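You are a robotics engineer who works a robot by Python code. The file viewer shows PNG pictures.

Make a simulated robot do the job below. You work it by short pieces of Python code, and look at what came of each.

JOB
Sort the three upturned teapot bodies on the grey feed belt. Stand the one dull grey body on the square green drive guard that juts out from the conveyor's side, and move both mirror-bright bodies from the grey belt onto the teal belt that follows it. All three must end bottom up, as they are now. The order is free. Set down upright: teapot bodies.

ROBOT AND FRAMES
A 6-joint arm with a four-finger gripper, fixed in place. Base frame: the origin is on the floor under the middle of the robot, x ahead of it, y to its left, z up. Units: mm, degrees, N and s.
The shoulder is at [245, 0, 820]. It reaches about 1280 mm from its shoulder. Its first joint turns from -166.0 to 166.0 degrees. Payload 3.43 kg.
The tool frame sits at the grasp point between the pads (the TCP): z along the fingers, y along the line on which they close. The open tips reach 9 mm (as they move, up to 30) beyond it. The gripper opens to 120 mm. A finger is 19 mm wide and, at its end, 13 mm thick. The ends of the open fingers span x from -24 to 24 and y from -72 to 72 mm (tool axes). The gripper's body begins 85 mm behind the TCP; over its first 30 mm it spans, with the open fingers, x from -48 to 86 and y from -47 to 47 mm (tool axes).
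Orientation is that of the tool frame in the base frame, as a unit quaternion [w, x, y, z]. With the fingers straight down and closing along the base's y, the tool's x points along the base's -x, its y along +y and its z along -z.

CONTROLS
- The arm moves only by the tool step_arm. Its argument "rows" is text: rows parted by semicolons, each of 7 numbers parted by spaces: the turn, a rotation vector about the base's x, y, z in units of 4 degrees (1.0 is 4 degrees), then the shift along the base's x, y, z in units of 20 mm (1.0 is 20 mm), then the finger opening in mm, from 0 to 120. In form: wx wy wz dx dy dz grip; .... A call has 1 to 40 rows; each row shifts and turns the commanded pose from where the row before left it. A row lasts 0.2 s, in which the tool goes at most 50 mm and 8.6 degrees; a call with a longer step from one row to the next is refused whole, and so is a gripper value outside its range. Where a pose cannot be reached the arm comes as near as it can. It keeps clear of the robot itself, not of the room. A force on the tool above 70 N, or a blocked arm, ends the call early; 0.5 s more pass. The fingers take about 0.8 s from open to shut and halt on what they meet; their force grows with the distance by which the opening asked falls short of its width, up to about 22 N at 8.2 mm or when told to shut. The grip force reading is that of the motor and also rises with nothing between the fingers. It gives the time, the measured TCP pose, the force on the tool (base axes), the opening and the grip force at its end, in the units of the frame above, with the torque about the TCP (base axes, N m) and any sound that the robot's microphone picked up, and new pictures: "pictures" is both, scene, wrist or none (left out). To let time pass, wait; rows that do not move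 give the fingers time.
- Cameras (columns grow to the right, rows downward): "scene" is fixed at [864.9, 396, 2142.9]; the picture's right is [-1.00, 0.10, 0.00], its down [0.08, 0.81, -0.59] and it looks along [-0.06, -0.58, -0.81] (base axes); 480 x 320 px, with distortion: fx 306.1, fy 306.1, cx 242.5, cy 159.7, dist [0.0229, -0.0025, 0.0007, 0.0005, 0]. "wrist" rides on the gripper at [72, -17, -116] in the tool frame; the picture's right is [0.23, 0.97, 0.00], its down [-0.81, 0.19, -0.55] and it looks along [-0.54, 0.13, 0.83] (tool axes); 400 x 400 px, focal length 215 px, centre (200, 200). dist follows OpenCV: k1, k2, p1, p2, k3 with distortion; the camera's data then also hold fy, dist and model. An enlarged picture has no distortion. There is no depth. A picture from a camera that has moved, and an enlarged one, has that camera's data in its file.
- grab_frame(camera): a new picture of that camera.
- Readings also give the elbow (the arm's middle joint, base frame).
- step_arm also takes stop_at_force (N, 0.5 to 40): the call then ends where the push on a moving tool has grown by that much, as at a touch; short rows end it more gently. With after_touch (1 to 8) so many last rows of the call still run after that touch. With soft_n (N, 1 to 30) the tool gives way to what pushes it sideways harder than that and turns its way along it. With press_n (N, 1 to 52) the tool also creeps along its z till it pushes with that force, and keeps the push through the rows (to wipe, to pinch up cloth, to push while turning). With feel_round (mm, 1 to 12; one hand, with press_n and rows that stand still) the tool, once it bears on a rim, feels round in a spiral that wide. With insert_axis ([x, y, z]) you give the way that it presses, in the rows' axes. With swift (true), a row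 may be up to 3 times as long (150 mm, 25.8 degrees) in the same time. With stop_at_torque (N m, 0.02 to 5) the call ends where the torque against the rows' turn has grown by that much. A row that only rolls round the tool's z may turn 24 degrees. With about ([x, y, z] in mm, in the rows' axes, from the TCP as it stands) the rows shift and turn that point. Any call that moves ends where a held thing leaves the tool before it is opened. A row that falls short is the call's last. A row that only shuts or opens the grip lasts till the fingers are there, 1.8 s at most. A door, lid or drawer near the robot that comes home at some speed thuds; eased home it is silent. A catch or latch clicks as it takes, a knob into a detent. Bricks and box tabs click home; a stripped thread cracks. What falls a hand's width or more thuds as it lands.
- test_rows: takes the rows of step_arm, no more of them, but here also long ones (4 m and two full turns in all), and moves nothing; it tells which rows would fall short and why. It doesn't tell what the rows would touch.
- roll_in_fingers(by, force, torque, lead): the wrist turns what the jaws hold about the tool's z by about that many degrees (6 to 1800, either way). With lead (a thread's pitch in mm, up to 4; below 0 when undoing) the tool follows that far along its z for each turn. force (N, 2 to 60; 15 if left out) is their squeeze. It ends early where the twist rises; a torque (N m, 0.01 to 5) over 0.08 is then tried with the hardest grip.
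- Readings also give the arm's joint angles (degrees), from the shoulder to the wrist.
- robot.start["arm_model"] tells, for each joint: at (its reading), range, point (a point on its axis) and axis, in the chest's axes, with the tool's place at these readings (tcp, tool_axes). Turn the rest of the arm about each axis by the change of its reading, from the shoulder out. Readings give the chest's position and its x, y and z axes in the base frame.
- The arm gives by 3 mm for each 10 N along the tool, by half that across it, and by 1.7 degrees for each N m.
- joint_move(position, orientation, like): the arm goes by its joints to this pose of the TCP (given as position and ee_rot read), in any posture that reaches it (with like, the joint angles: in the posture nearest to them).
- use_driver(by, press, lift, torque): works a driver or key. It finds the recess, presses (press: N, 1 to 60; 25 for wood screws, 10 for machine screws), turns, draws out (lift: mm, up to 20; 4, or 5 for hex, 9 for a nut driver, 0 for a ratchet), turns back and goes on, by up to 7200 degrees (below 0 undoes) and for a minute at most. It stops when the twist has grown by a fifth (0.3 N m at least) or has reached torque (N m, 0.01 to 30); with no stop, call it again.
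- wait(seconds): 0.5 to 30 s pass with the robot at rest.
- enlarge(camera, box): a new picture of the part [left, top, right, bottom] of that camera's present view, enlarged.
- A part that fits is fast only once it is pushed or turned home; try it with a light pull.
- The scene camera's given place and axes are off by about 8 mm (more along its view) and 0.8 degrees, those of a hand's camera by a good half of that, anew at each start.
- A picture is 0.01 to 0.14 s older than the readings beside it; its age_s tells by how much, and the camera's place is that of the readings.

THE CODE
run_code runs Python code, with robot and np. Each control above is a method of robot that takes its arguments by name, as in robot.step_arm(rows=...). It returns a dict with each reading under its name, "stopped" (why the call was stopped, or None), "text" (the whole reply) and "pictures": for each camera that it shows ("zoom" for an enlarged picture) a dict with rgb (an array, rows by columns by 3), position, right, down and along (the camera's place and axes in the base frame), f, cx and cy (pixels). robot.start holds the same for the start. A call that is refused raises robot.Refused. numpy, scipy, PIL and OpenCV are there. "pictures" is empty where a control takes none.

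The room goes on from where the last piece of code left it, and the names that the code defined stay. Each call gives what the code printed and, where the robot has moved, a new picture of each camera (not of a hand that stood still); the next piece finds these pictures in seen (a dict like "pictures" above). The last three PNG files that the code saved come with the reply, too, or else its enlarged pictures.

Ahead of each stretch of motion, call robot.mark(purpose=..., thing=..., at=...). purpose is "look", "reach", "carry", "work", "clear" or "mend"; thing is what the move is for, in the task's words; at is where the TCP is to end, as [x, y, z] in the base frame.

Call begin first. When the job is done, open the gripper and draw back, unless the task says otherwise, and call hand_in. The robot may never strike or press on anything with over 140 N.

Request:
begin()

```text
The code runs in /workdir/runs/start0.
clock: 0.0
position: [393.0, -162.9, 1241.2]
ee_rot: [0.0, 0.001, 1.0, -0.003]
force: [-0.1, 0.5, -0.9]
moment: [0.02, 0.0, -0.01]
gripper_width: 119.7
grip_force: 0.2
joint angles: [51.8, -31.7, 0.0, 56.4, 0.4, 89.3, -51.8]
elbow: [83.8, 204.7, 1242.3]
chest position: [255.1, 0.4, 816.3]
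chest axes: [[0.9999, 0.0, -0.0132], [0.0, 1.0, 0.0], [0.0132, 0.0, 0.9999]]
at 0 s; pictures: scene, wrist
```

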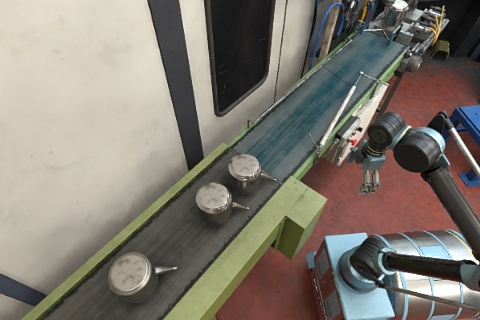

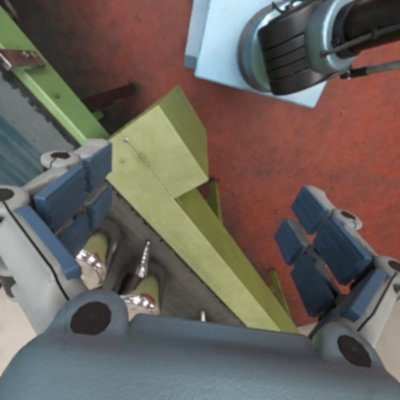

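```python
from PIL import Image
import cv2, json
s=robot.start
for k,v in s.items():
    if k!='pictures': print(k,v)
for c,p in s['pictures'].items():
    print(c,{k:v for k,v in p.items() if k!='rgb'})
z1=robot.enlarge(camera='scene',box=[180,130,340,270])
print(z1['text'])
p=z1['pictures']['zoom'];print({k:v for k,v in p.items() if k!='rgb'},p['rgb'].shape)
z2=robot.enlarge(camera='scene',box=[90,230,190,320])
z3=robot.enlarge(camera='scene',box=[210,0,450,200])
```

```text
stopped None
text clock: 0.0
position: [393.0, -162.9, 1241.2]
ee_rot: [0.0, 0.001, 1.0, -0.003]
force: [-0.1, 0.5, -0.9]
moment: [0.02, 0.0, -0.01]
gripper_width: 119.7
grip_force: 0.2
joint angles: [51.8, -31.7, 0.0, 56.4, 0.4, 89.3, -51.8]
elbow: [83.8, 204.7, 1242.3]
chest position: [255.1, 0.4, 816.3]
chest axes: [[0.9999, 0.0, -0.0132], [0.0, 1.0, 0.0], [0.0132, 0.0, 0.9999]]
clock 0.0
position [393.0, -162.9, 1241.2]
ee_rot [0.0, 0.001, 1.0, -0.003]
force [-0.1, 0.5, -0.9]
moment [0.02, 0.0, -0.01]
gripper_width 119.7
grip_force 0.2
joint angles [51.8, -31.7, 0.0, 56.4, 0.4, 89.3, -51.8]
elbow [83.8, 204.7, 1242.3]
chest position [255.1, 0.4, 816.3]
chest axes [[0.9999, 0.0, -0.0132], [0.0, 1.0, 0.0], [0.0132, 0.0, 0.9999]]
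arm_model {'at': [51.84, -31.68, 0.0, 56.37, 0.35, 89.31, -51.8], 'range': [[-164.0, 164.0], [-52.0, 84.0], [0.0, 0.0], [28.0, 167.0], [-164.0, 164.0], [-115.0, 115.0], [-172.0, 172.0]], 'point': [[-8.7, 0.0, -156.6], [-10.8, 0.0, 3.4], [-61.0, 61.7, 129.9], [-178.1, 205.7, 425.2], [46.0, -83.5, 672.9], [107.7, -162.2, 673.7], [109.4, -162.5, 608.7]], 'axis': [[0.0132, 0.0, -0.9999], [0.0, 0.0, 0.0], [0.0, 0.0, 0.0], [0.0, 0.0, 0.0], [0.6178, -0.7863, 0.0081], [0.7861, 0.6178, 0.0166], [0.0255, -0.0057, -0.9997]], 'slides': [False, False, False, False, False, False, False], 'tcp': [113.9, -163.6, 430.7], 'tool_axes': [[-0.9997, 0.0008, -0.0255], [0.0009, 1.0, -0.0057], [0.0255, -0.0057, -0.9997]]}
scene {'position': array([ 864.9,  396. , 2142.9]), 'right': array([-0.9954,  0.0956,  0.    ]), 'down': array([ 0.0774,  0.8056, -0.5874]), 'along': array([-0.0562, -0.5847, -0.8093]), 'f': 306.1, 'cx': 242.5, 'cy': 159.7, 'fy': 306.1, 'dist': array([ 0.0229, -0.0025,  0.0007,  0.0005,  0.    ]), 'model': 'radial', 'age_s': 0.065}
wrist {'position': array([ 320. , -179.6, 1357.6]), 'right': array([-0.2297,  0.9732, -0.0056]), 'down': array([0.8117, 0.1947, 0.5507]), 'along': array([ 0.537 ,  0.1221, -0.8347]), 'f': 214.8, 'cx': 200.0, 'cy': 200.0, 'age_s': 0.033}
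2.29 times; it has an f, cx and cy of its own
{'position': array([ 864.9,  396. , 2142.9]), 'right': array([-0.9954,  0.0956,  0.    ]), 'down': array([ 0.0774,  0.8056, -0.5874]), 'along': array([-0.0562, -0.5847, -0.8093]), 'f': 701.8, 'cx': 200.1, 'cy': 68.1, 'age_s': 0.065} (320, 480, 3)
at 0 s; pictures: 002_zoom.png, 003_zoom.png, 004_zoom.png
```

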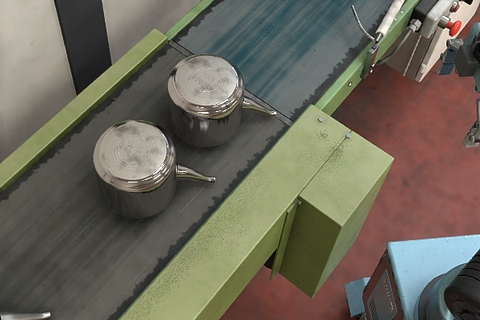

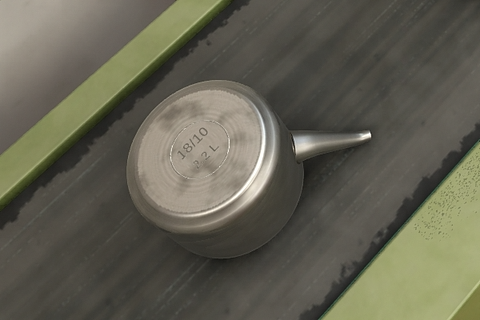

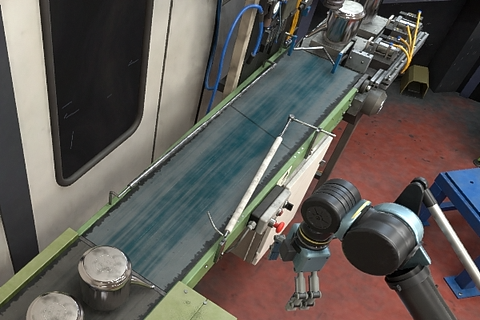

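```python
Z={}
def zoom(cam,box,name,scale=2):
    r=robot.enlarge(camera=cam,box=box)
    p=r['pictures']['zoom']; Z[name]=p
    im=Image.fromarray(p['rgb']); im=im.resize((im.width*scale,im.height*scale),Image.LANCZOS); im.save(name+'.png')
    print(name,r['text'],p['f'],p['cx'],p['cy'],p['rgb'].shape)
    return p
zoom('scene',[210,143,290,196],'A')
zoom('scene',[180,177,260,230],'B')
zoom('scene',[100,249,184,305],'C')
```

```text
A 6.00 times; it has an f, cx and cy of its own 1837.4 195.2 101.0 (320, 480, 3)
B 6.01 times; it has an f, cx and cy of its own 1839.2 374.9 -103.0 (320, 480, 3)
C 5.75 times; it has an f, cx and cy of its own 1759.0 813.8 -509.3 (320, 480, 3)
at 0 s; pictures: A.png, B.png, C.png
```

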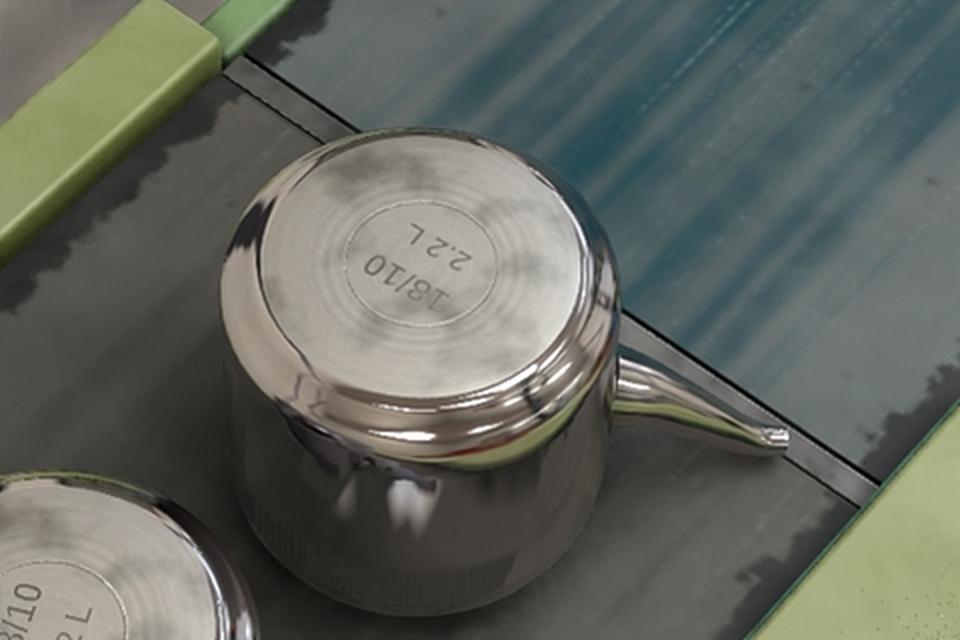

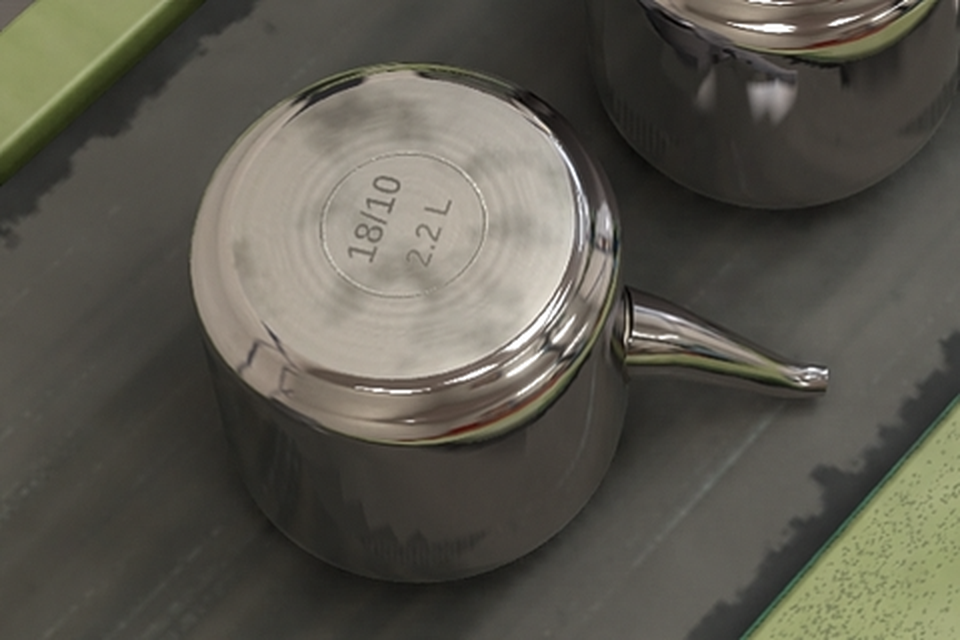

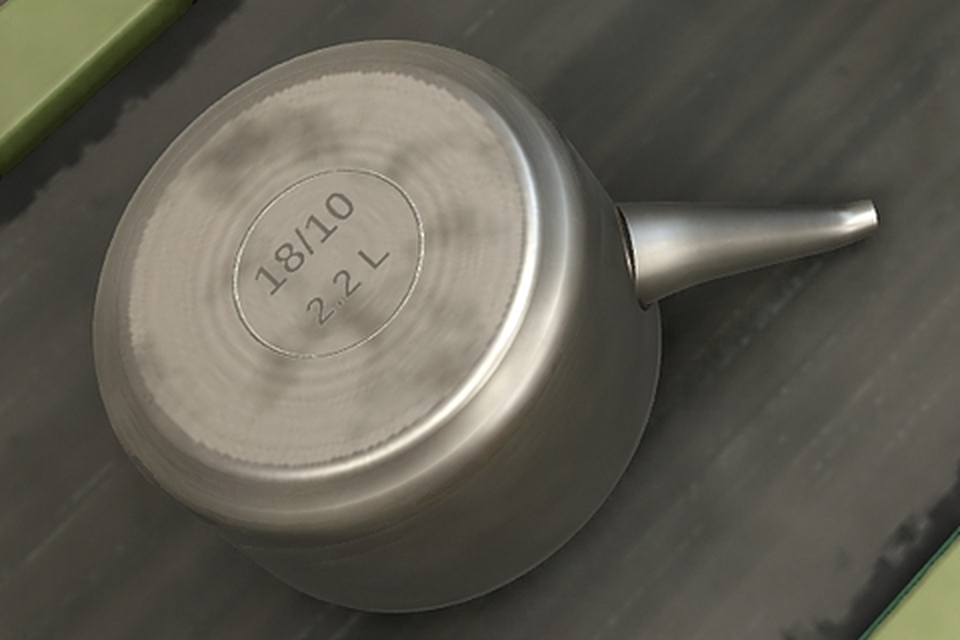

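```python
zoom('wrist',[90,70,230,210],'wG')
zoom('wrist',[70,210,220,360],'wS')
zoom('scene',[255,165,345,265],'sG',3)
```

```text
wG 2.86 times; it has an f, cx and cy of its own 613.7 314.3 371.4 (400, 400, 3)
wS 2.67 times; it has an f, cx and cy of its own 572.8 346.7 -26.7 (400, 400, 3)
sG 3.21 times; it has an f, cx and cy of its own 982.7 56.0 -17.1 (320, 480, 3)
at 0 s; pictures: wG.png, wS.png, sG.png
```

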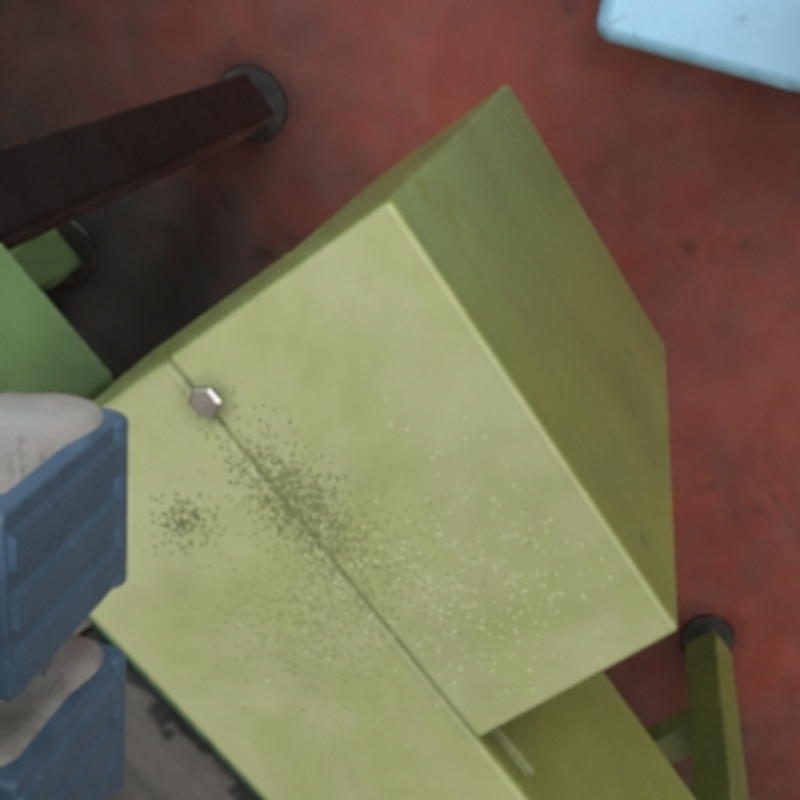

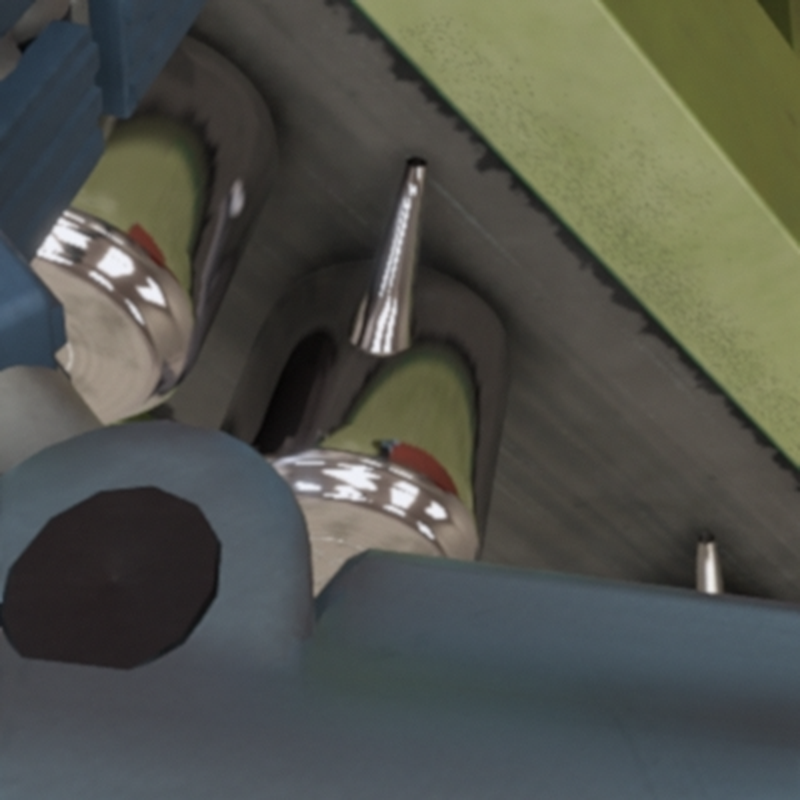

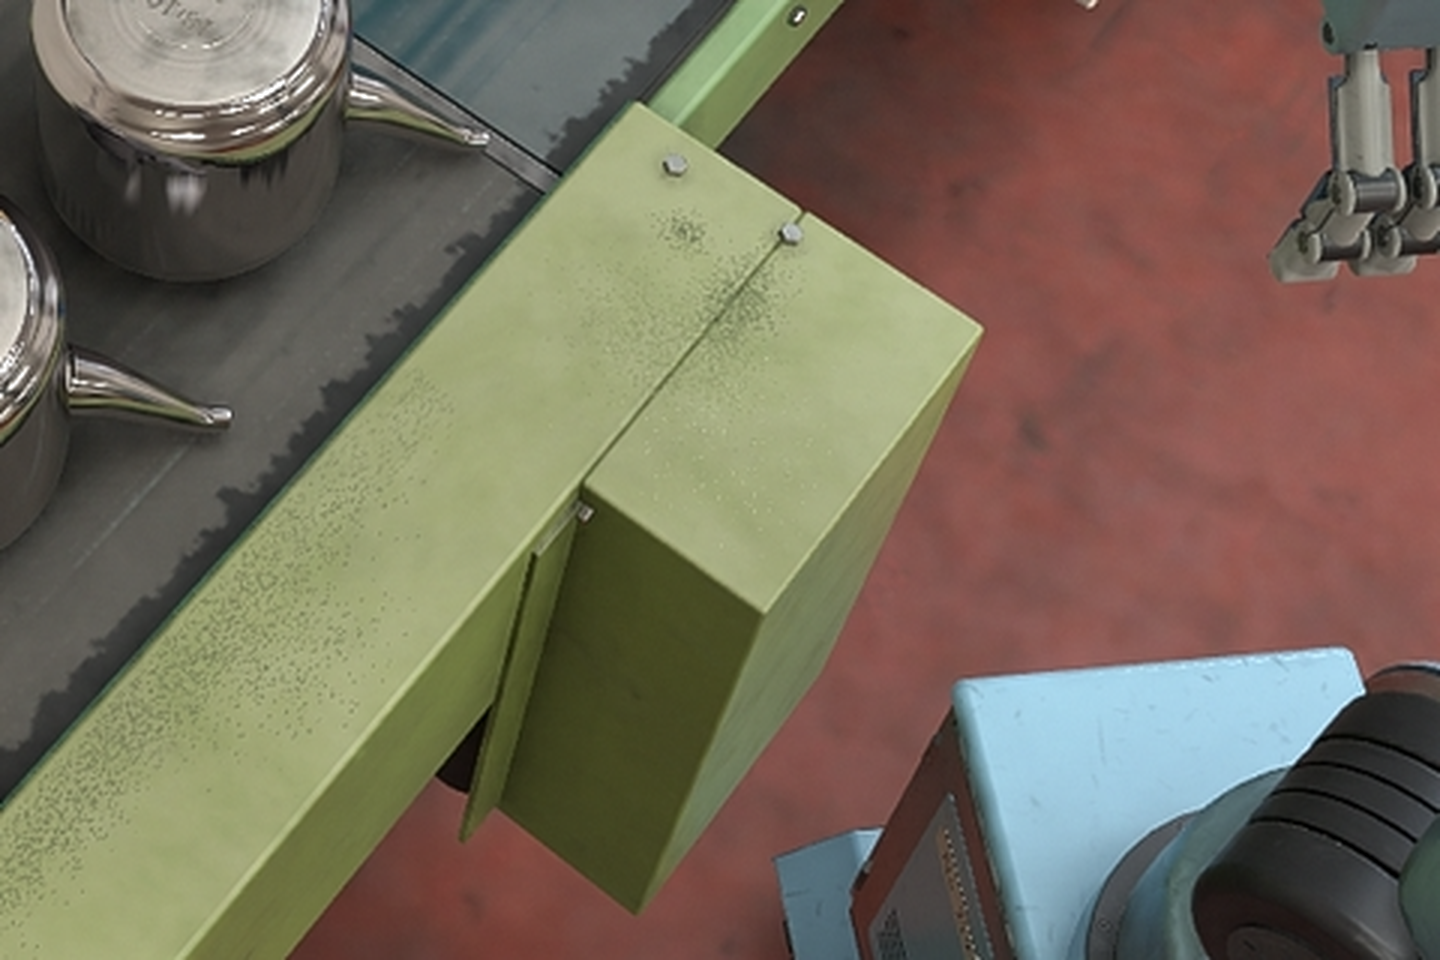

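```python
def ray(p,u,v,sc=1):
    u=(u+0.5)/sc-0.5 if False else u/sc; v=v/sc
    x=(u-p['cx'])/p['f']; y=(v-p['cy'])/p.get('fy',p['f'])
    if 'dist' in p and p['dist'] is not None:
        K=np.array([[p['f'],0,p['cx']],[0,p['fy'],p['cy']],[0,0,1.]])
        x,y=cv2.undistortPoints(np.array([[[u,v]]],float),K,np.array(p['dist']))[0,0]
    d=np.array(p['right'])*x+np.array(p['down'])*y+np.array(p['along'])
    return np.array(p['position'],float),d/np.linalg.norm(d)
def tri(*rays):
    A=np.zeros((3,3));b=np.zeros(3)
    for o,d in rays:
        M=np.eye(3)-np.outer(d,d);A+=M;b+=M@o
    X=np.linalg.solve(A,b)
    return X,[float(np.linalg.norm(np.cross(X-o,d))) for o,d in rays]
def onz(r,z):
    o,d=r; return o+d*(z-o[2])/d[2]
np.set_printoptions(precision=1,suppress=True)
M={'g_outer_teal':(('sG',983,328,3),('wG',390,204,2)),
'g_outer_near':(('sG',764,613,3),('wG',677,629,2)),
'g_inner_near':(('sG',582,484,3),('wG',480,736,2)),
'g_inner_teal':(('sG',805,211,3),('wG',171,355,2)),
'bolt':(('sG',791,232,3),('wG',205,402,2)),
'g_bot_near':(('sG',637,914,3),('wG',665,346,2)),
'tipB':(('B',828,379,2),('wS',416,162,2)),
'tipC':(('C',876,212,2),('wS',707,539,2)),
}
for k,v in M.items():
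    print(k,*tri(*[ray(Z[n],u,w,sc) for n,u,w,sc in v]))
```

```text
g_outer_teal [ 414.7 -243.   901.7] [1.447272959139426, 1.4472729591394007]
g_outer_near [ 550.  -107.4  907.7] [0.1535018950360205, 0.15350189503602368]
g_inner_near [ 620.  -177.3  908.7] [0.6770972610039082, 0.6770972610039153]
g_inner_teal [ 484.7 -314.6  902.7] [1.6735179284191177, 1.673517928419331]
bolt [ 496.5 -299.4  910.3] [1.8165593744687756, 1.8165593744687791]
g_bot_near [ 551.1 -106.2  490.5] [2.6823506731549007, 2.6823506731548608]
tipB [ 776.3 -225.9  910. ] [1.0105058093938821, 1.0105058093938926]
tipC [1085.9    7.   917. ] [1.6311948817661615, 1.6311948817659214]
at 0 s; pictures: none, as the robot has not moved
```

```python
def proj(p,X,sc=1):
    X=np.atleast_2d(X)-np.array(p['position'])
    x=X@np.array(p['right']);y=X@np.array(p['down']);z=X@np.array(p['along'])
    x=x/z;y=y/z
    if 'dist' in p and p['dist'] is not None:
        k1,k2,p1,p2,k3=p['dist'];r2=x*x+y*y;q=1+k1*r2+k2*r2*r2
        x,y=x*q+2*p1*x*y+p2*(r2+2*x*x),y*q+p1*(r2+2*y*y)+2*p2*x*y
    return np.stack([(x*p['f']+p['cx'])*sc,(y*p.get('fy',p['f'])+p['cy'])*sc],1)
for z in (1000,1020,1040):
    print('z',z)
    for n,c,l,r,l2,r2 in (('A',(421,263),(260,255),(587,268),(221,285),(622,300)),('B',(404,225),(222,232),(577,215),(191,262),(622,245)),('C',(329,263),(130,300),(530,230),(94,335),(580,215))):
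        C=onz(ray(Z[n],*c,2),z)
        print(n,C,np.linalg.norm(onz(ray(Z[n],*l,2),z)-onz(ray(Z[n],*r,2),z)),np.linalg.norm(onz(ray(Z[n],*l2,2),z-20)-onz(ray(Z[n],*r2,2),z-20)))
print('root B top',tri(ray(Z['B'],628,322,2),ray(Z['wS'],381,355,2)))
# rectified views of belt edge
def ortho(p,z,x0,x1,y0,y1,res=0.5):
    xs=np.arange(x0,x1,res);ys=np.arange(y1,y0,-res)
    X,Y=np.meshgrid(xs,ys)
    uv=proj(p,np.stack([X.ravel(),Y.ravel(),np.full(X.size,z)],1))-0.5
    return cv2.remap(p['rgb'],uv[:,0].reshape(X.shape).astype('f4'),uv[:,1].reshape(X.shape).astype('f4'),cv2.INTER_CUBIC)
zoom('wrist',[130,200,200,270],'wE')
zoom('scene',[225,185,305,238],'sE')
a=ortho(Z['wE'],900,660,860,-290,-90,0.33);b=ortho(Z['sE'],900,660,860,-290,-90,0.33)
Image.fromarray(np.hstack([a,b])).save('o.png')
```

```text
z 1000
A [ 776.7 -400.1 1000. ] 124.3167966448107 154.1665030005946
B [ 925.3 -253.8 1000. ] 125.44543373297888 154.14248394744308
C [1244.    31.3 1000. ] 124.16207110972215 153.28751696397956
z 1020
A [ 778.2 -386.2 1020. ] 122.14133428336518 151.51508838195858
B [ 924.3 -242.5 1020. ] 123.25022096313057 151.49148241769095
C [1237.4   37.7 1020. ] 121.98931634360574 150.65121948416214
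z 1040
A [ 779.8 -372.3 1040. ] 119.96587192191944 148.86367376332257
B [ 923.2 -231.1 1040. ] 121.05500819328229 148.8404808879386
C [1230.7   44.1 1040. ] 119.81656157748932 148.01492200434473
root B top (array([ 849.5, -222.1,  977.1]), [1.8362189764114663, 1.8362189764114991])
wE 5.71 times; it has an f, cx and cy of its own 1227.5 400.0 0.0 (400, 400, 3)
sE 6.01 times; it has an f, cx and cy of its own 1839.2 104.9 -150.7 (320, 480, 3)
at 0 s; pictures: wE.png, sE.png, o.png
```

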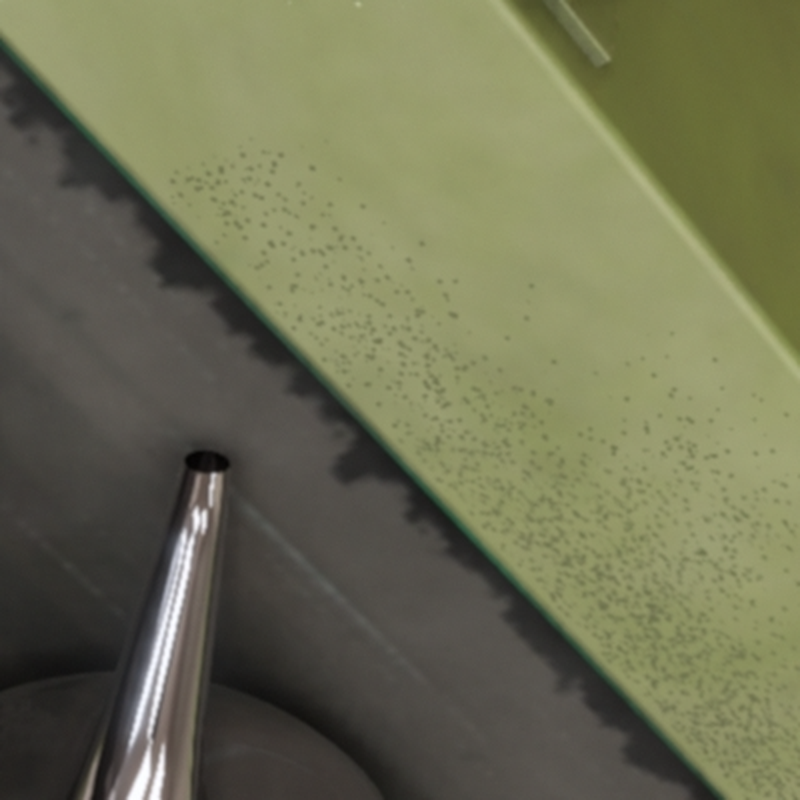

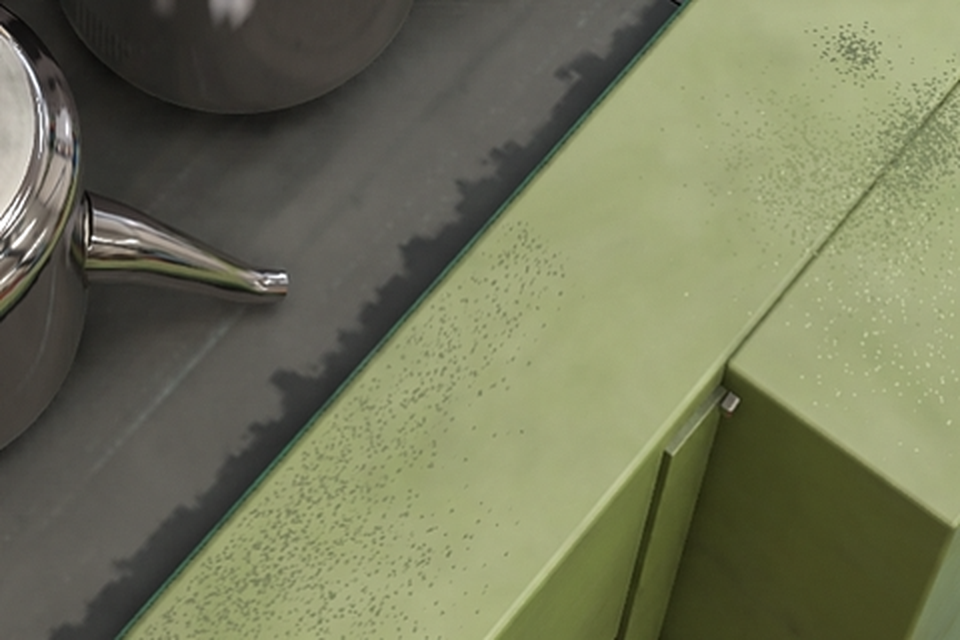

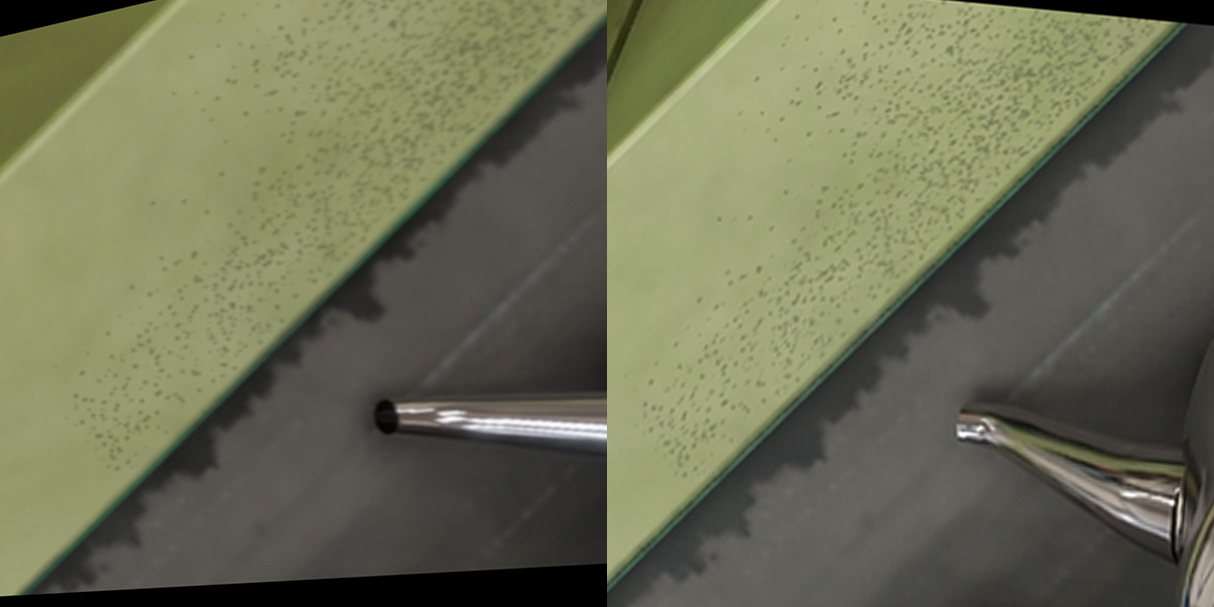

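```python
M2={'blotch':(('sE',271,381,2),('wE',342,485,2)),
'blotch2':(('sE',399,248,2),('wE',160,284,2)),
'dot1':(('sE',507,553,2),('wE',531,286,2)),
'tip':(('sE',288,283,2),('wE',207,461,2)),
'plate':(('sE',668,453,2),('wE',603,64,2)),
}
for k,v in M2.items():
    print(k,*tri(*[ray(Z[n],u,w,sc) for n,u,w,sc in v]))
zoom('wrist',[110,235,180,305],'wB')
zoom('scene',[225,196,255,216],'sBs')
zoom('scene',[148,260,181,282],'sCs')
```

```text
blotch [ 786.2 -191.9  900.3] [1.0589356075795453, 1.0589356075794751]
blotch2 [ 732.2 -243.5  897.3] [1.440411156439052, 1.4404111564388382]
dot1 [ 713.3 -141.   882.6] [17.751870339351814, 17.751870339351743]
tip [ 776.2 -225.8  910. ] [0.720294071246619, 0.7202940712466346]
plate [ 644.7 -151.4  895.4] [0.5956679090451689, 0.5956679090451552]
wB 5.71 times; it has an f, cx and cy of its own 1227.5 514.3 -200.0 (400, 400, 3)
sBs 15.97 times; it has an f, cx and cy of its own 4889.8 279.6 -579.3 (320, 480, 3)
sCs 14.61 times; it has an f, cx and cy of its own 4472.4 1374.3 -1457.5 (320, 480, 3)
at 0 s; pictures: wB.png, sBs.png, sCs.png
```

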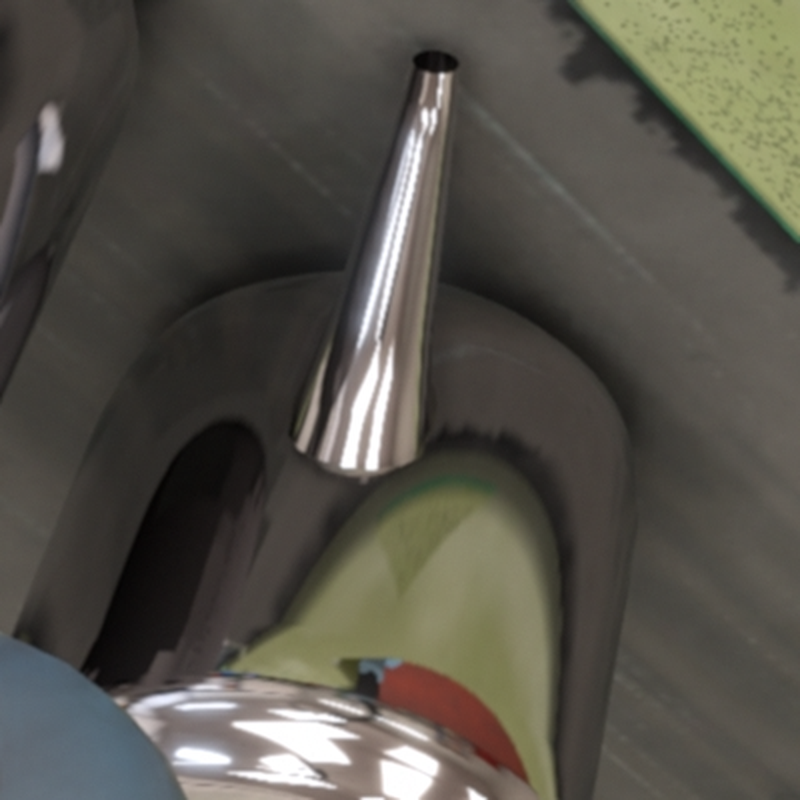

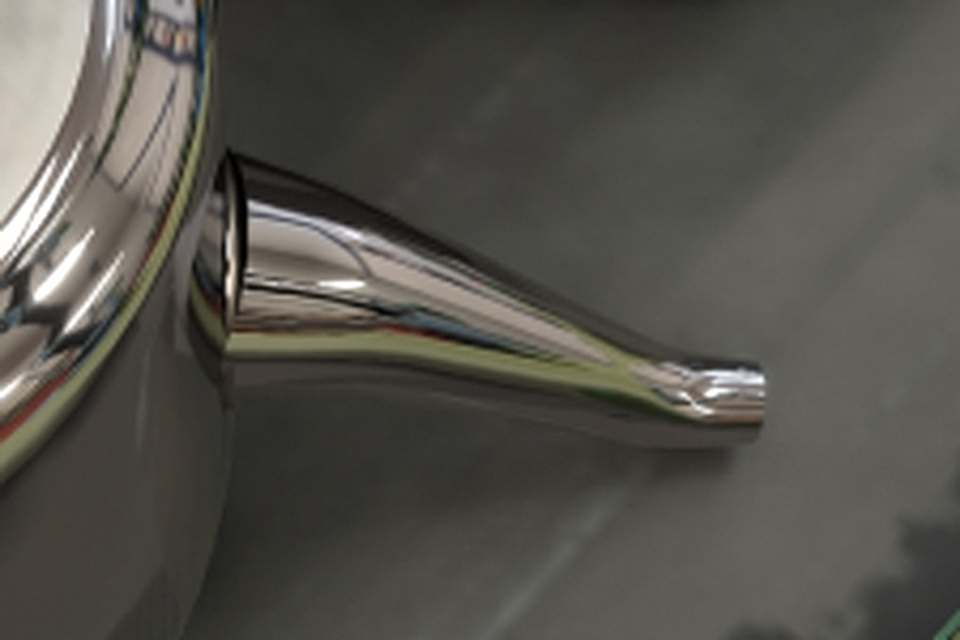

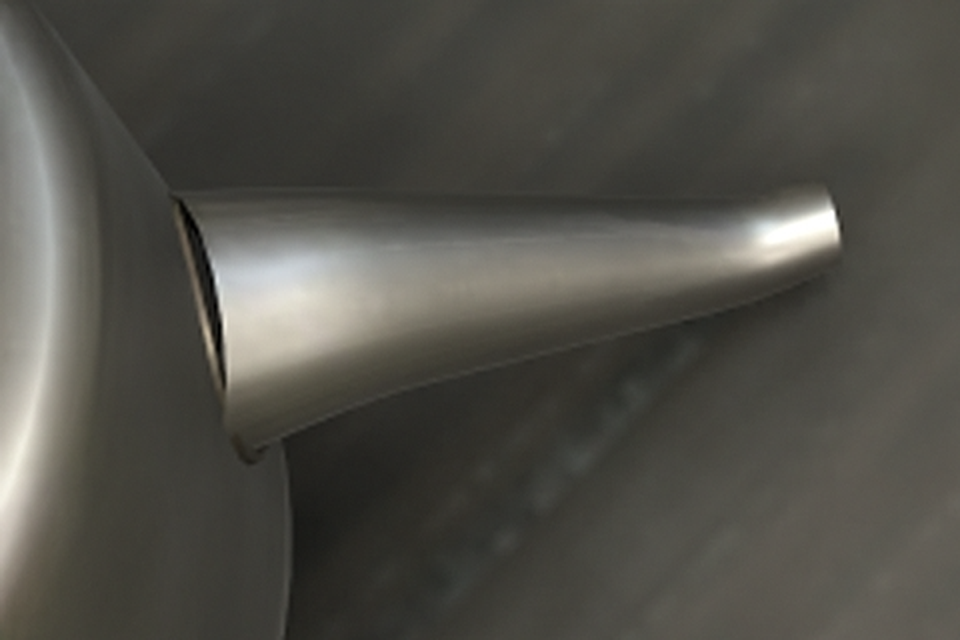

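```python
zoom('scene',[335,140,415,200],'sGr')
zoom('wrist',[0,120,160,300],'wL')
zoom('wrist',[250,170,400,340],'wR')
```

```text
sGr 5.35 times; it has an f, cx and cy of its own 1636.5 -464.2 105.3 (320, 480, 3)
wL 2.22 times; it has an f, cx and cy of its own 477.3 444.4 177.8 (400, 400, 3)
wR 2.35 times; it has an f, cx and cy of its own 505.4 -70.6 70.6 (400, 400, 3)
at 0 s; pictures: sGr.png, wL.png, wR.png
```

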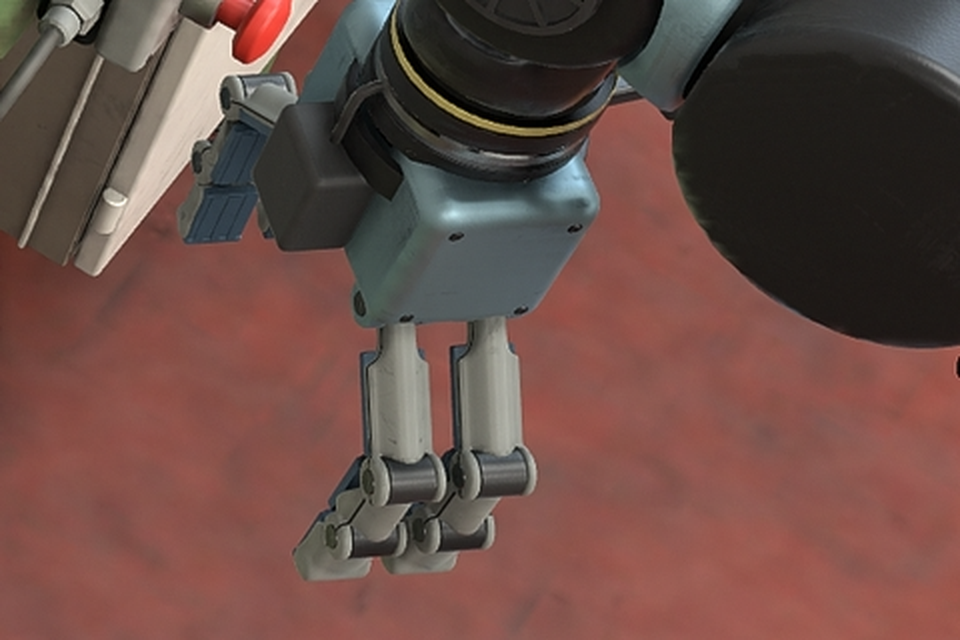

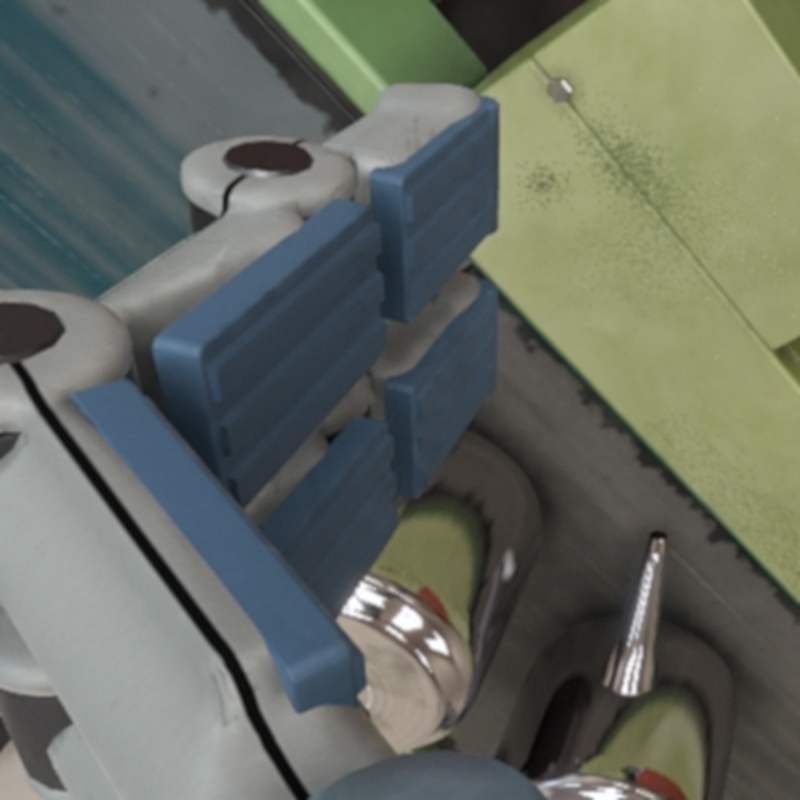

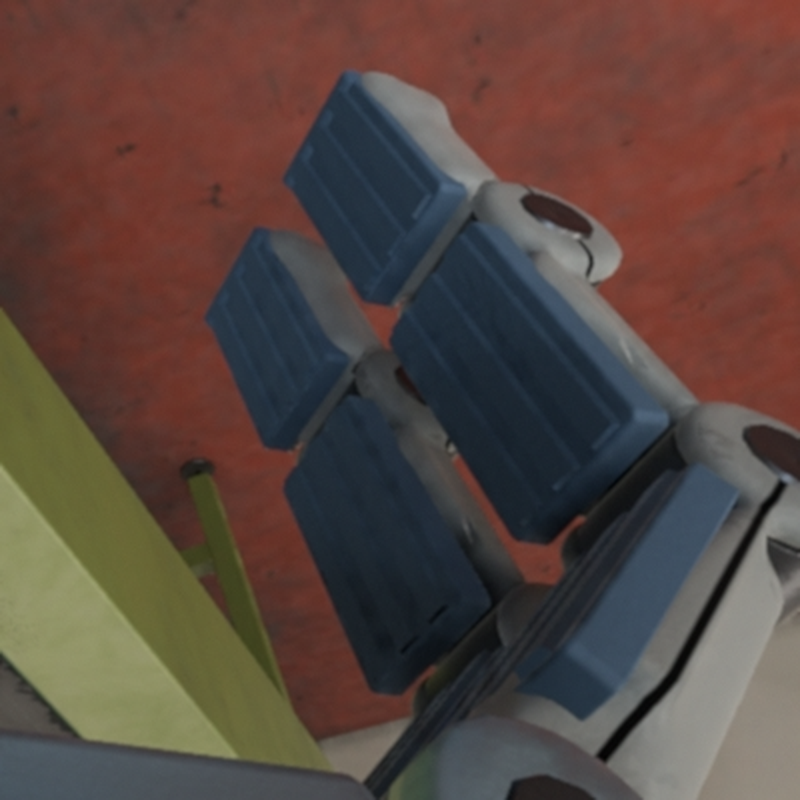

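```python
from scipy.spatial.transform import Rotation as Rot
def RT(q): return Rot.from_quat([q[1],q[2],q[3],q[0]]).as_matrix()
R0=RT(s['ee_rot']);P0=np.array(s['position'])
def tool_on_y(r,y,R=R0,P=P0):
    o=R.T@(r[0]-P);d=R.T@r[1];return o+d*(y-o[1])/d[1]
for n,pts in (('R dist +x',[(345,70),(284,181),(365,299),(447,180)]),('R mid +x',[(470,222),(391,335),(522,540),(640,420)]),('R dist -x',[(255,229),(206,320),(266,446),(335,354)]),('R mid -x',[(347,396),(284,488),(374,691),(475,600)])):
    print(n,[tool_on_y(ray(Z['wR'],u,v,2),60) for u,v in pts])
for n,pts in (('L dist +x',[(498,100),(497,230),(408,320),(400,172)]),('L mid +x',[(368,207),(385,335),(240,502),(200,348)]),('L dist -x',[(497,283),(496,388),(418,494),(410,380)])):
    print(n,[tool_on_y(ray(Z['wL'],u,v,2),-60) for u,v in pts])
zoom('scene',[0,120,300,320],'sAll')
zoom('scene',[215,60,365,160],'sT')
zoom('scene',[215,100,335,180],'sT2')
```

```text
R dist +x [array([24. , 60. , -0.1]), array([ 5.9, 60. , -0.7]), array([  7.2,  60. , -26.5]), array([ 25.1,  60. , -26.5])]
R mid +x [array([ 24.1,  60. , -32.6]), array([  7.7,  60. , -33. ]), array([  8.1,  60. , -59.6]), array([ 24.6,  60. , -59.7])]
R dist -x [array([-3.1, 60. , -0.5]), array([-20.9,  60. ,  -1.3]), array([-19.3,  60. , -26.8]), array([ -1. ,  60. , -27.6])]
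R mid -x [array([ -2.5,  60. , -33. ]), array([-19.2,  60. , -33.5]), array([-18.5,  60. , -59.5]), array([ -0.3,  60. , -60.4])]
L dist +x [array([ 18.3, -60. ,  13.3]), array([ -2.2, -60. ,  13.5]), array([  1.3, -60. , -18. ]), array([ 20.9, -60. , -18.2])]
L mid +x [array([ 20.3, -60. , -26. ]), array([  3. , -60. , -24.1]), array([  3.9, -60. , -53.1]), array([ 21.5, -60. , -54.4])]
L dist -x [array([-11.7, -60. ,  13.9]), array([-32.5, -60. ,  14.1]), array([-27.9, -60. , -17.4]), array([ -7.6, -60. , -18.2])]
sAll 1.61 times; it has an f, cx and cy of its own 493.1 386.6 63.8 (320, 480, 3)
sT 3.21 times; it has an f, cx and cy of its own 981.1 88.5 318.9 (320, 480, 3)
sT2 4.00 times; it has an f, cx and cy of its own 1224.9 110.4 238.8 (320, 480, 3)
at 0 s; pictures: sAll.png, sT.png, sT2.png
```

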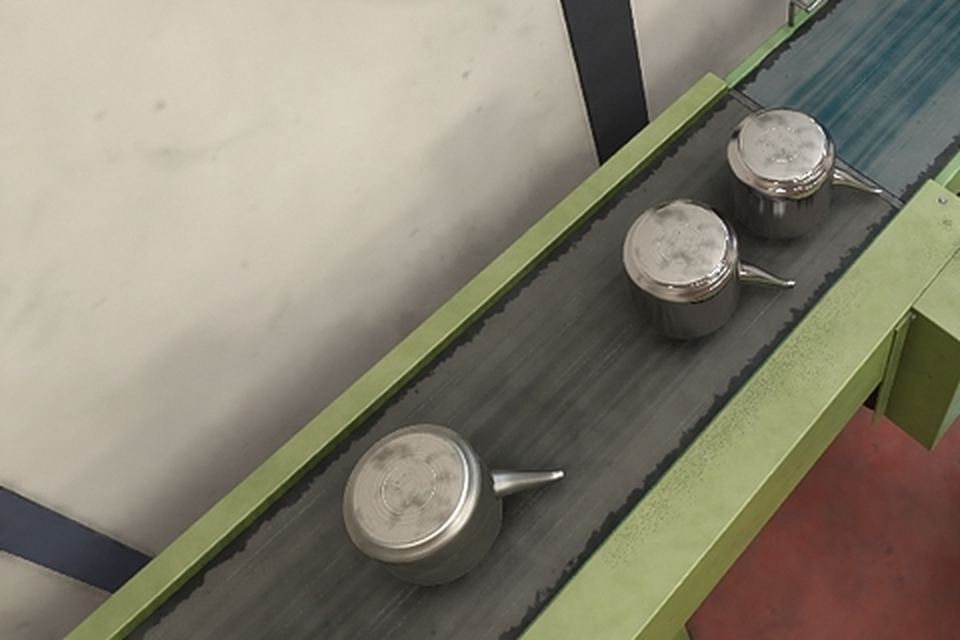

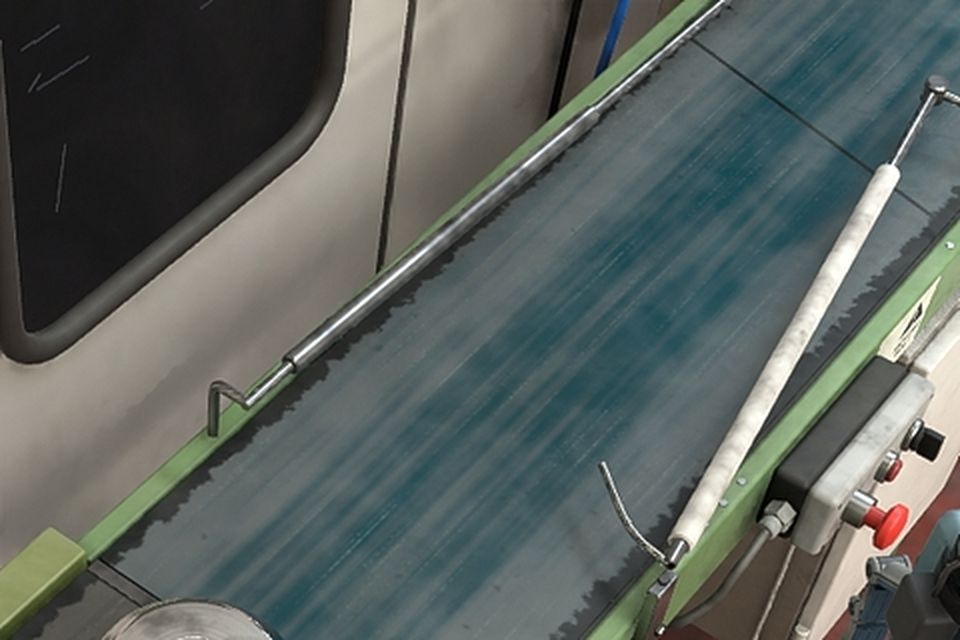

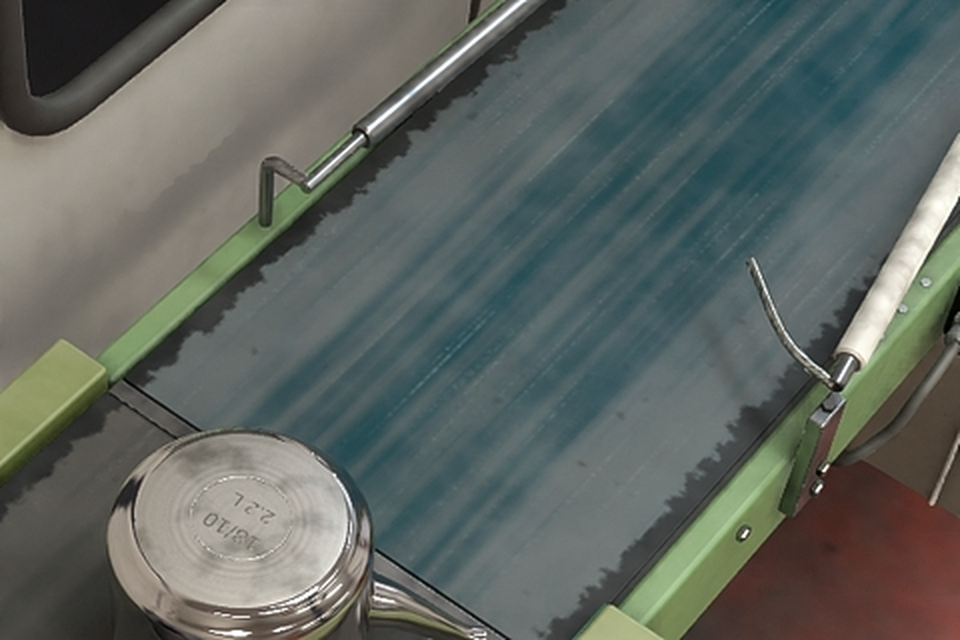

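```python
from scipy.optimize import least_squares
zoom('wrist',[0,0,130,130],'wT')
for n in Z:
    Z[n]['cam']='wrist' if n.startswith('w') else 'scene'
def corr(p,e):
    # e: 3 shift (cam axes), 3 rot deg (cam axes)
    B=np.stack([p['right'],p['down'],p['along']],1)
    q=dict(p);q['position']=np.array(p['position'])+B@e[:3]
    B2=B@Rot.from_rotvec(np.radians(e[3:6])).as_matrix()
    q['right'],q['down'],q['along']=B2.T
    return q
pads=[] # (img,u,v,side,xidx,zidx)
def addp(img,side,xa,xb,za,zb,pts):
    for (u,v),(xi,zi) in zip(pts,((xa,za),(xb,za),(xb,zb),(xa,zb))): pads.append((img,u,v,side,xi,zi))
addp('wR',1,0,1,0,1,[(345,70),(284,181),(365,299),(447,180)]);addp('wR',1,0,1,2,3,[(470,222),(391,335),(522,540),(640,420)])
addp('wR',1,2,3,0,1,[(255,229),(206,320),(266,446),(335,354)]);addp('wR',1,2,3,2,3,[(347,396),(284,488),(374,691),(475,600)])
addp('wL',-1,0,1,0,1,[(498,100),(497,230),(408,320),(400,172)]);addp('wL',-1,0,1,2,3,[(368,207),(385,335),(240,502),(200,348)]);addp('wL',-1,2,3,0,1,[(497,283),(496,388),(418,494),(410,380)])
def padres(ew,g):
    xs=[14.5+g[0],14.5-g[0],-14.5+g[0],-14.5-g[0]];zs=g[1:5];r=[]
    for img,u,v,side,xi,zi in pads:
        X=P0+R0@np.array([xs[xi],side*g[5],zs[zi]])
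        r+=list((proj(corr(Z[img],ew),X,2)[0]-[u,v])/5)
    r+=[(g[1]-8.5)/1,(g[5]-60.3)/0.7]
    return r
def f(x): return np.r_[padres(x[:6],x[6:]),x[:3]/4,x[3:6]/0.4]
o=least_squares(f,np.r_[np.zeros(6),9,9,-20,-28,-56,60]);np.set_printoptions(precision=2);print(o.x,o.cost,np.abs(o.fun).max())
g0=o.x[6:];ew=o.x[:6]
```

```text
wT 3.08 times; it has an f, cx and cy of its own 660.9 615.4 615.4 (400, 400, 3)
[ -1.67  -0.95  -0.65   0.96  -0.37  -0.1    9.06   8.5  -18.82 -25.74
 -54.08  62.15] 40.20469333247161 3.0841412243514355
at 0 s; pictures: wT.png
```

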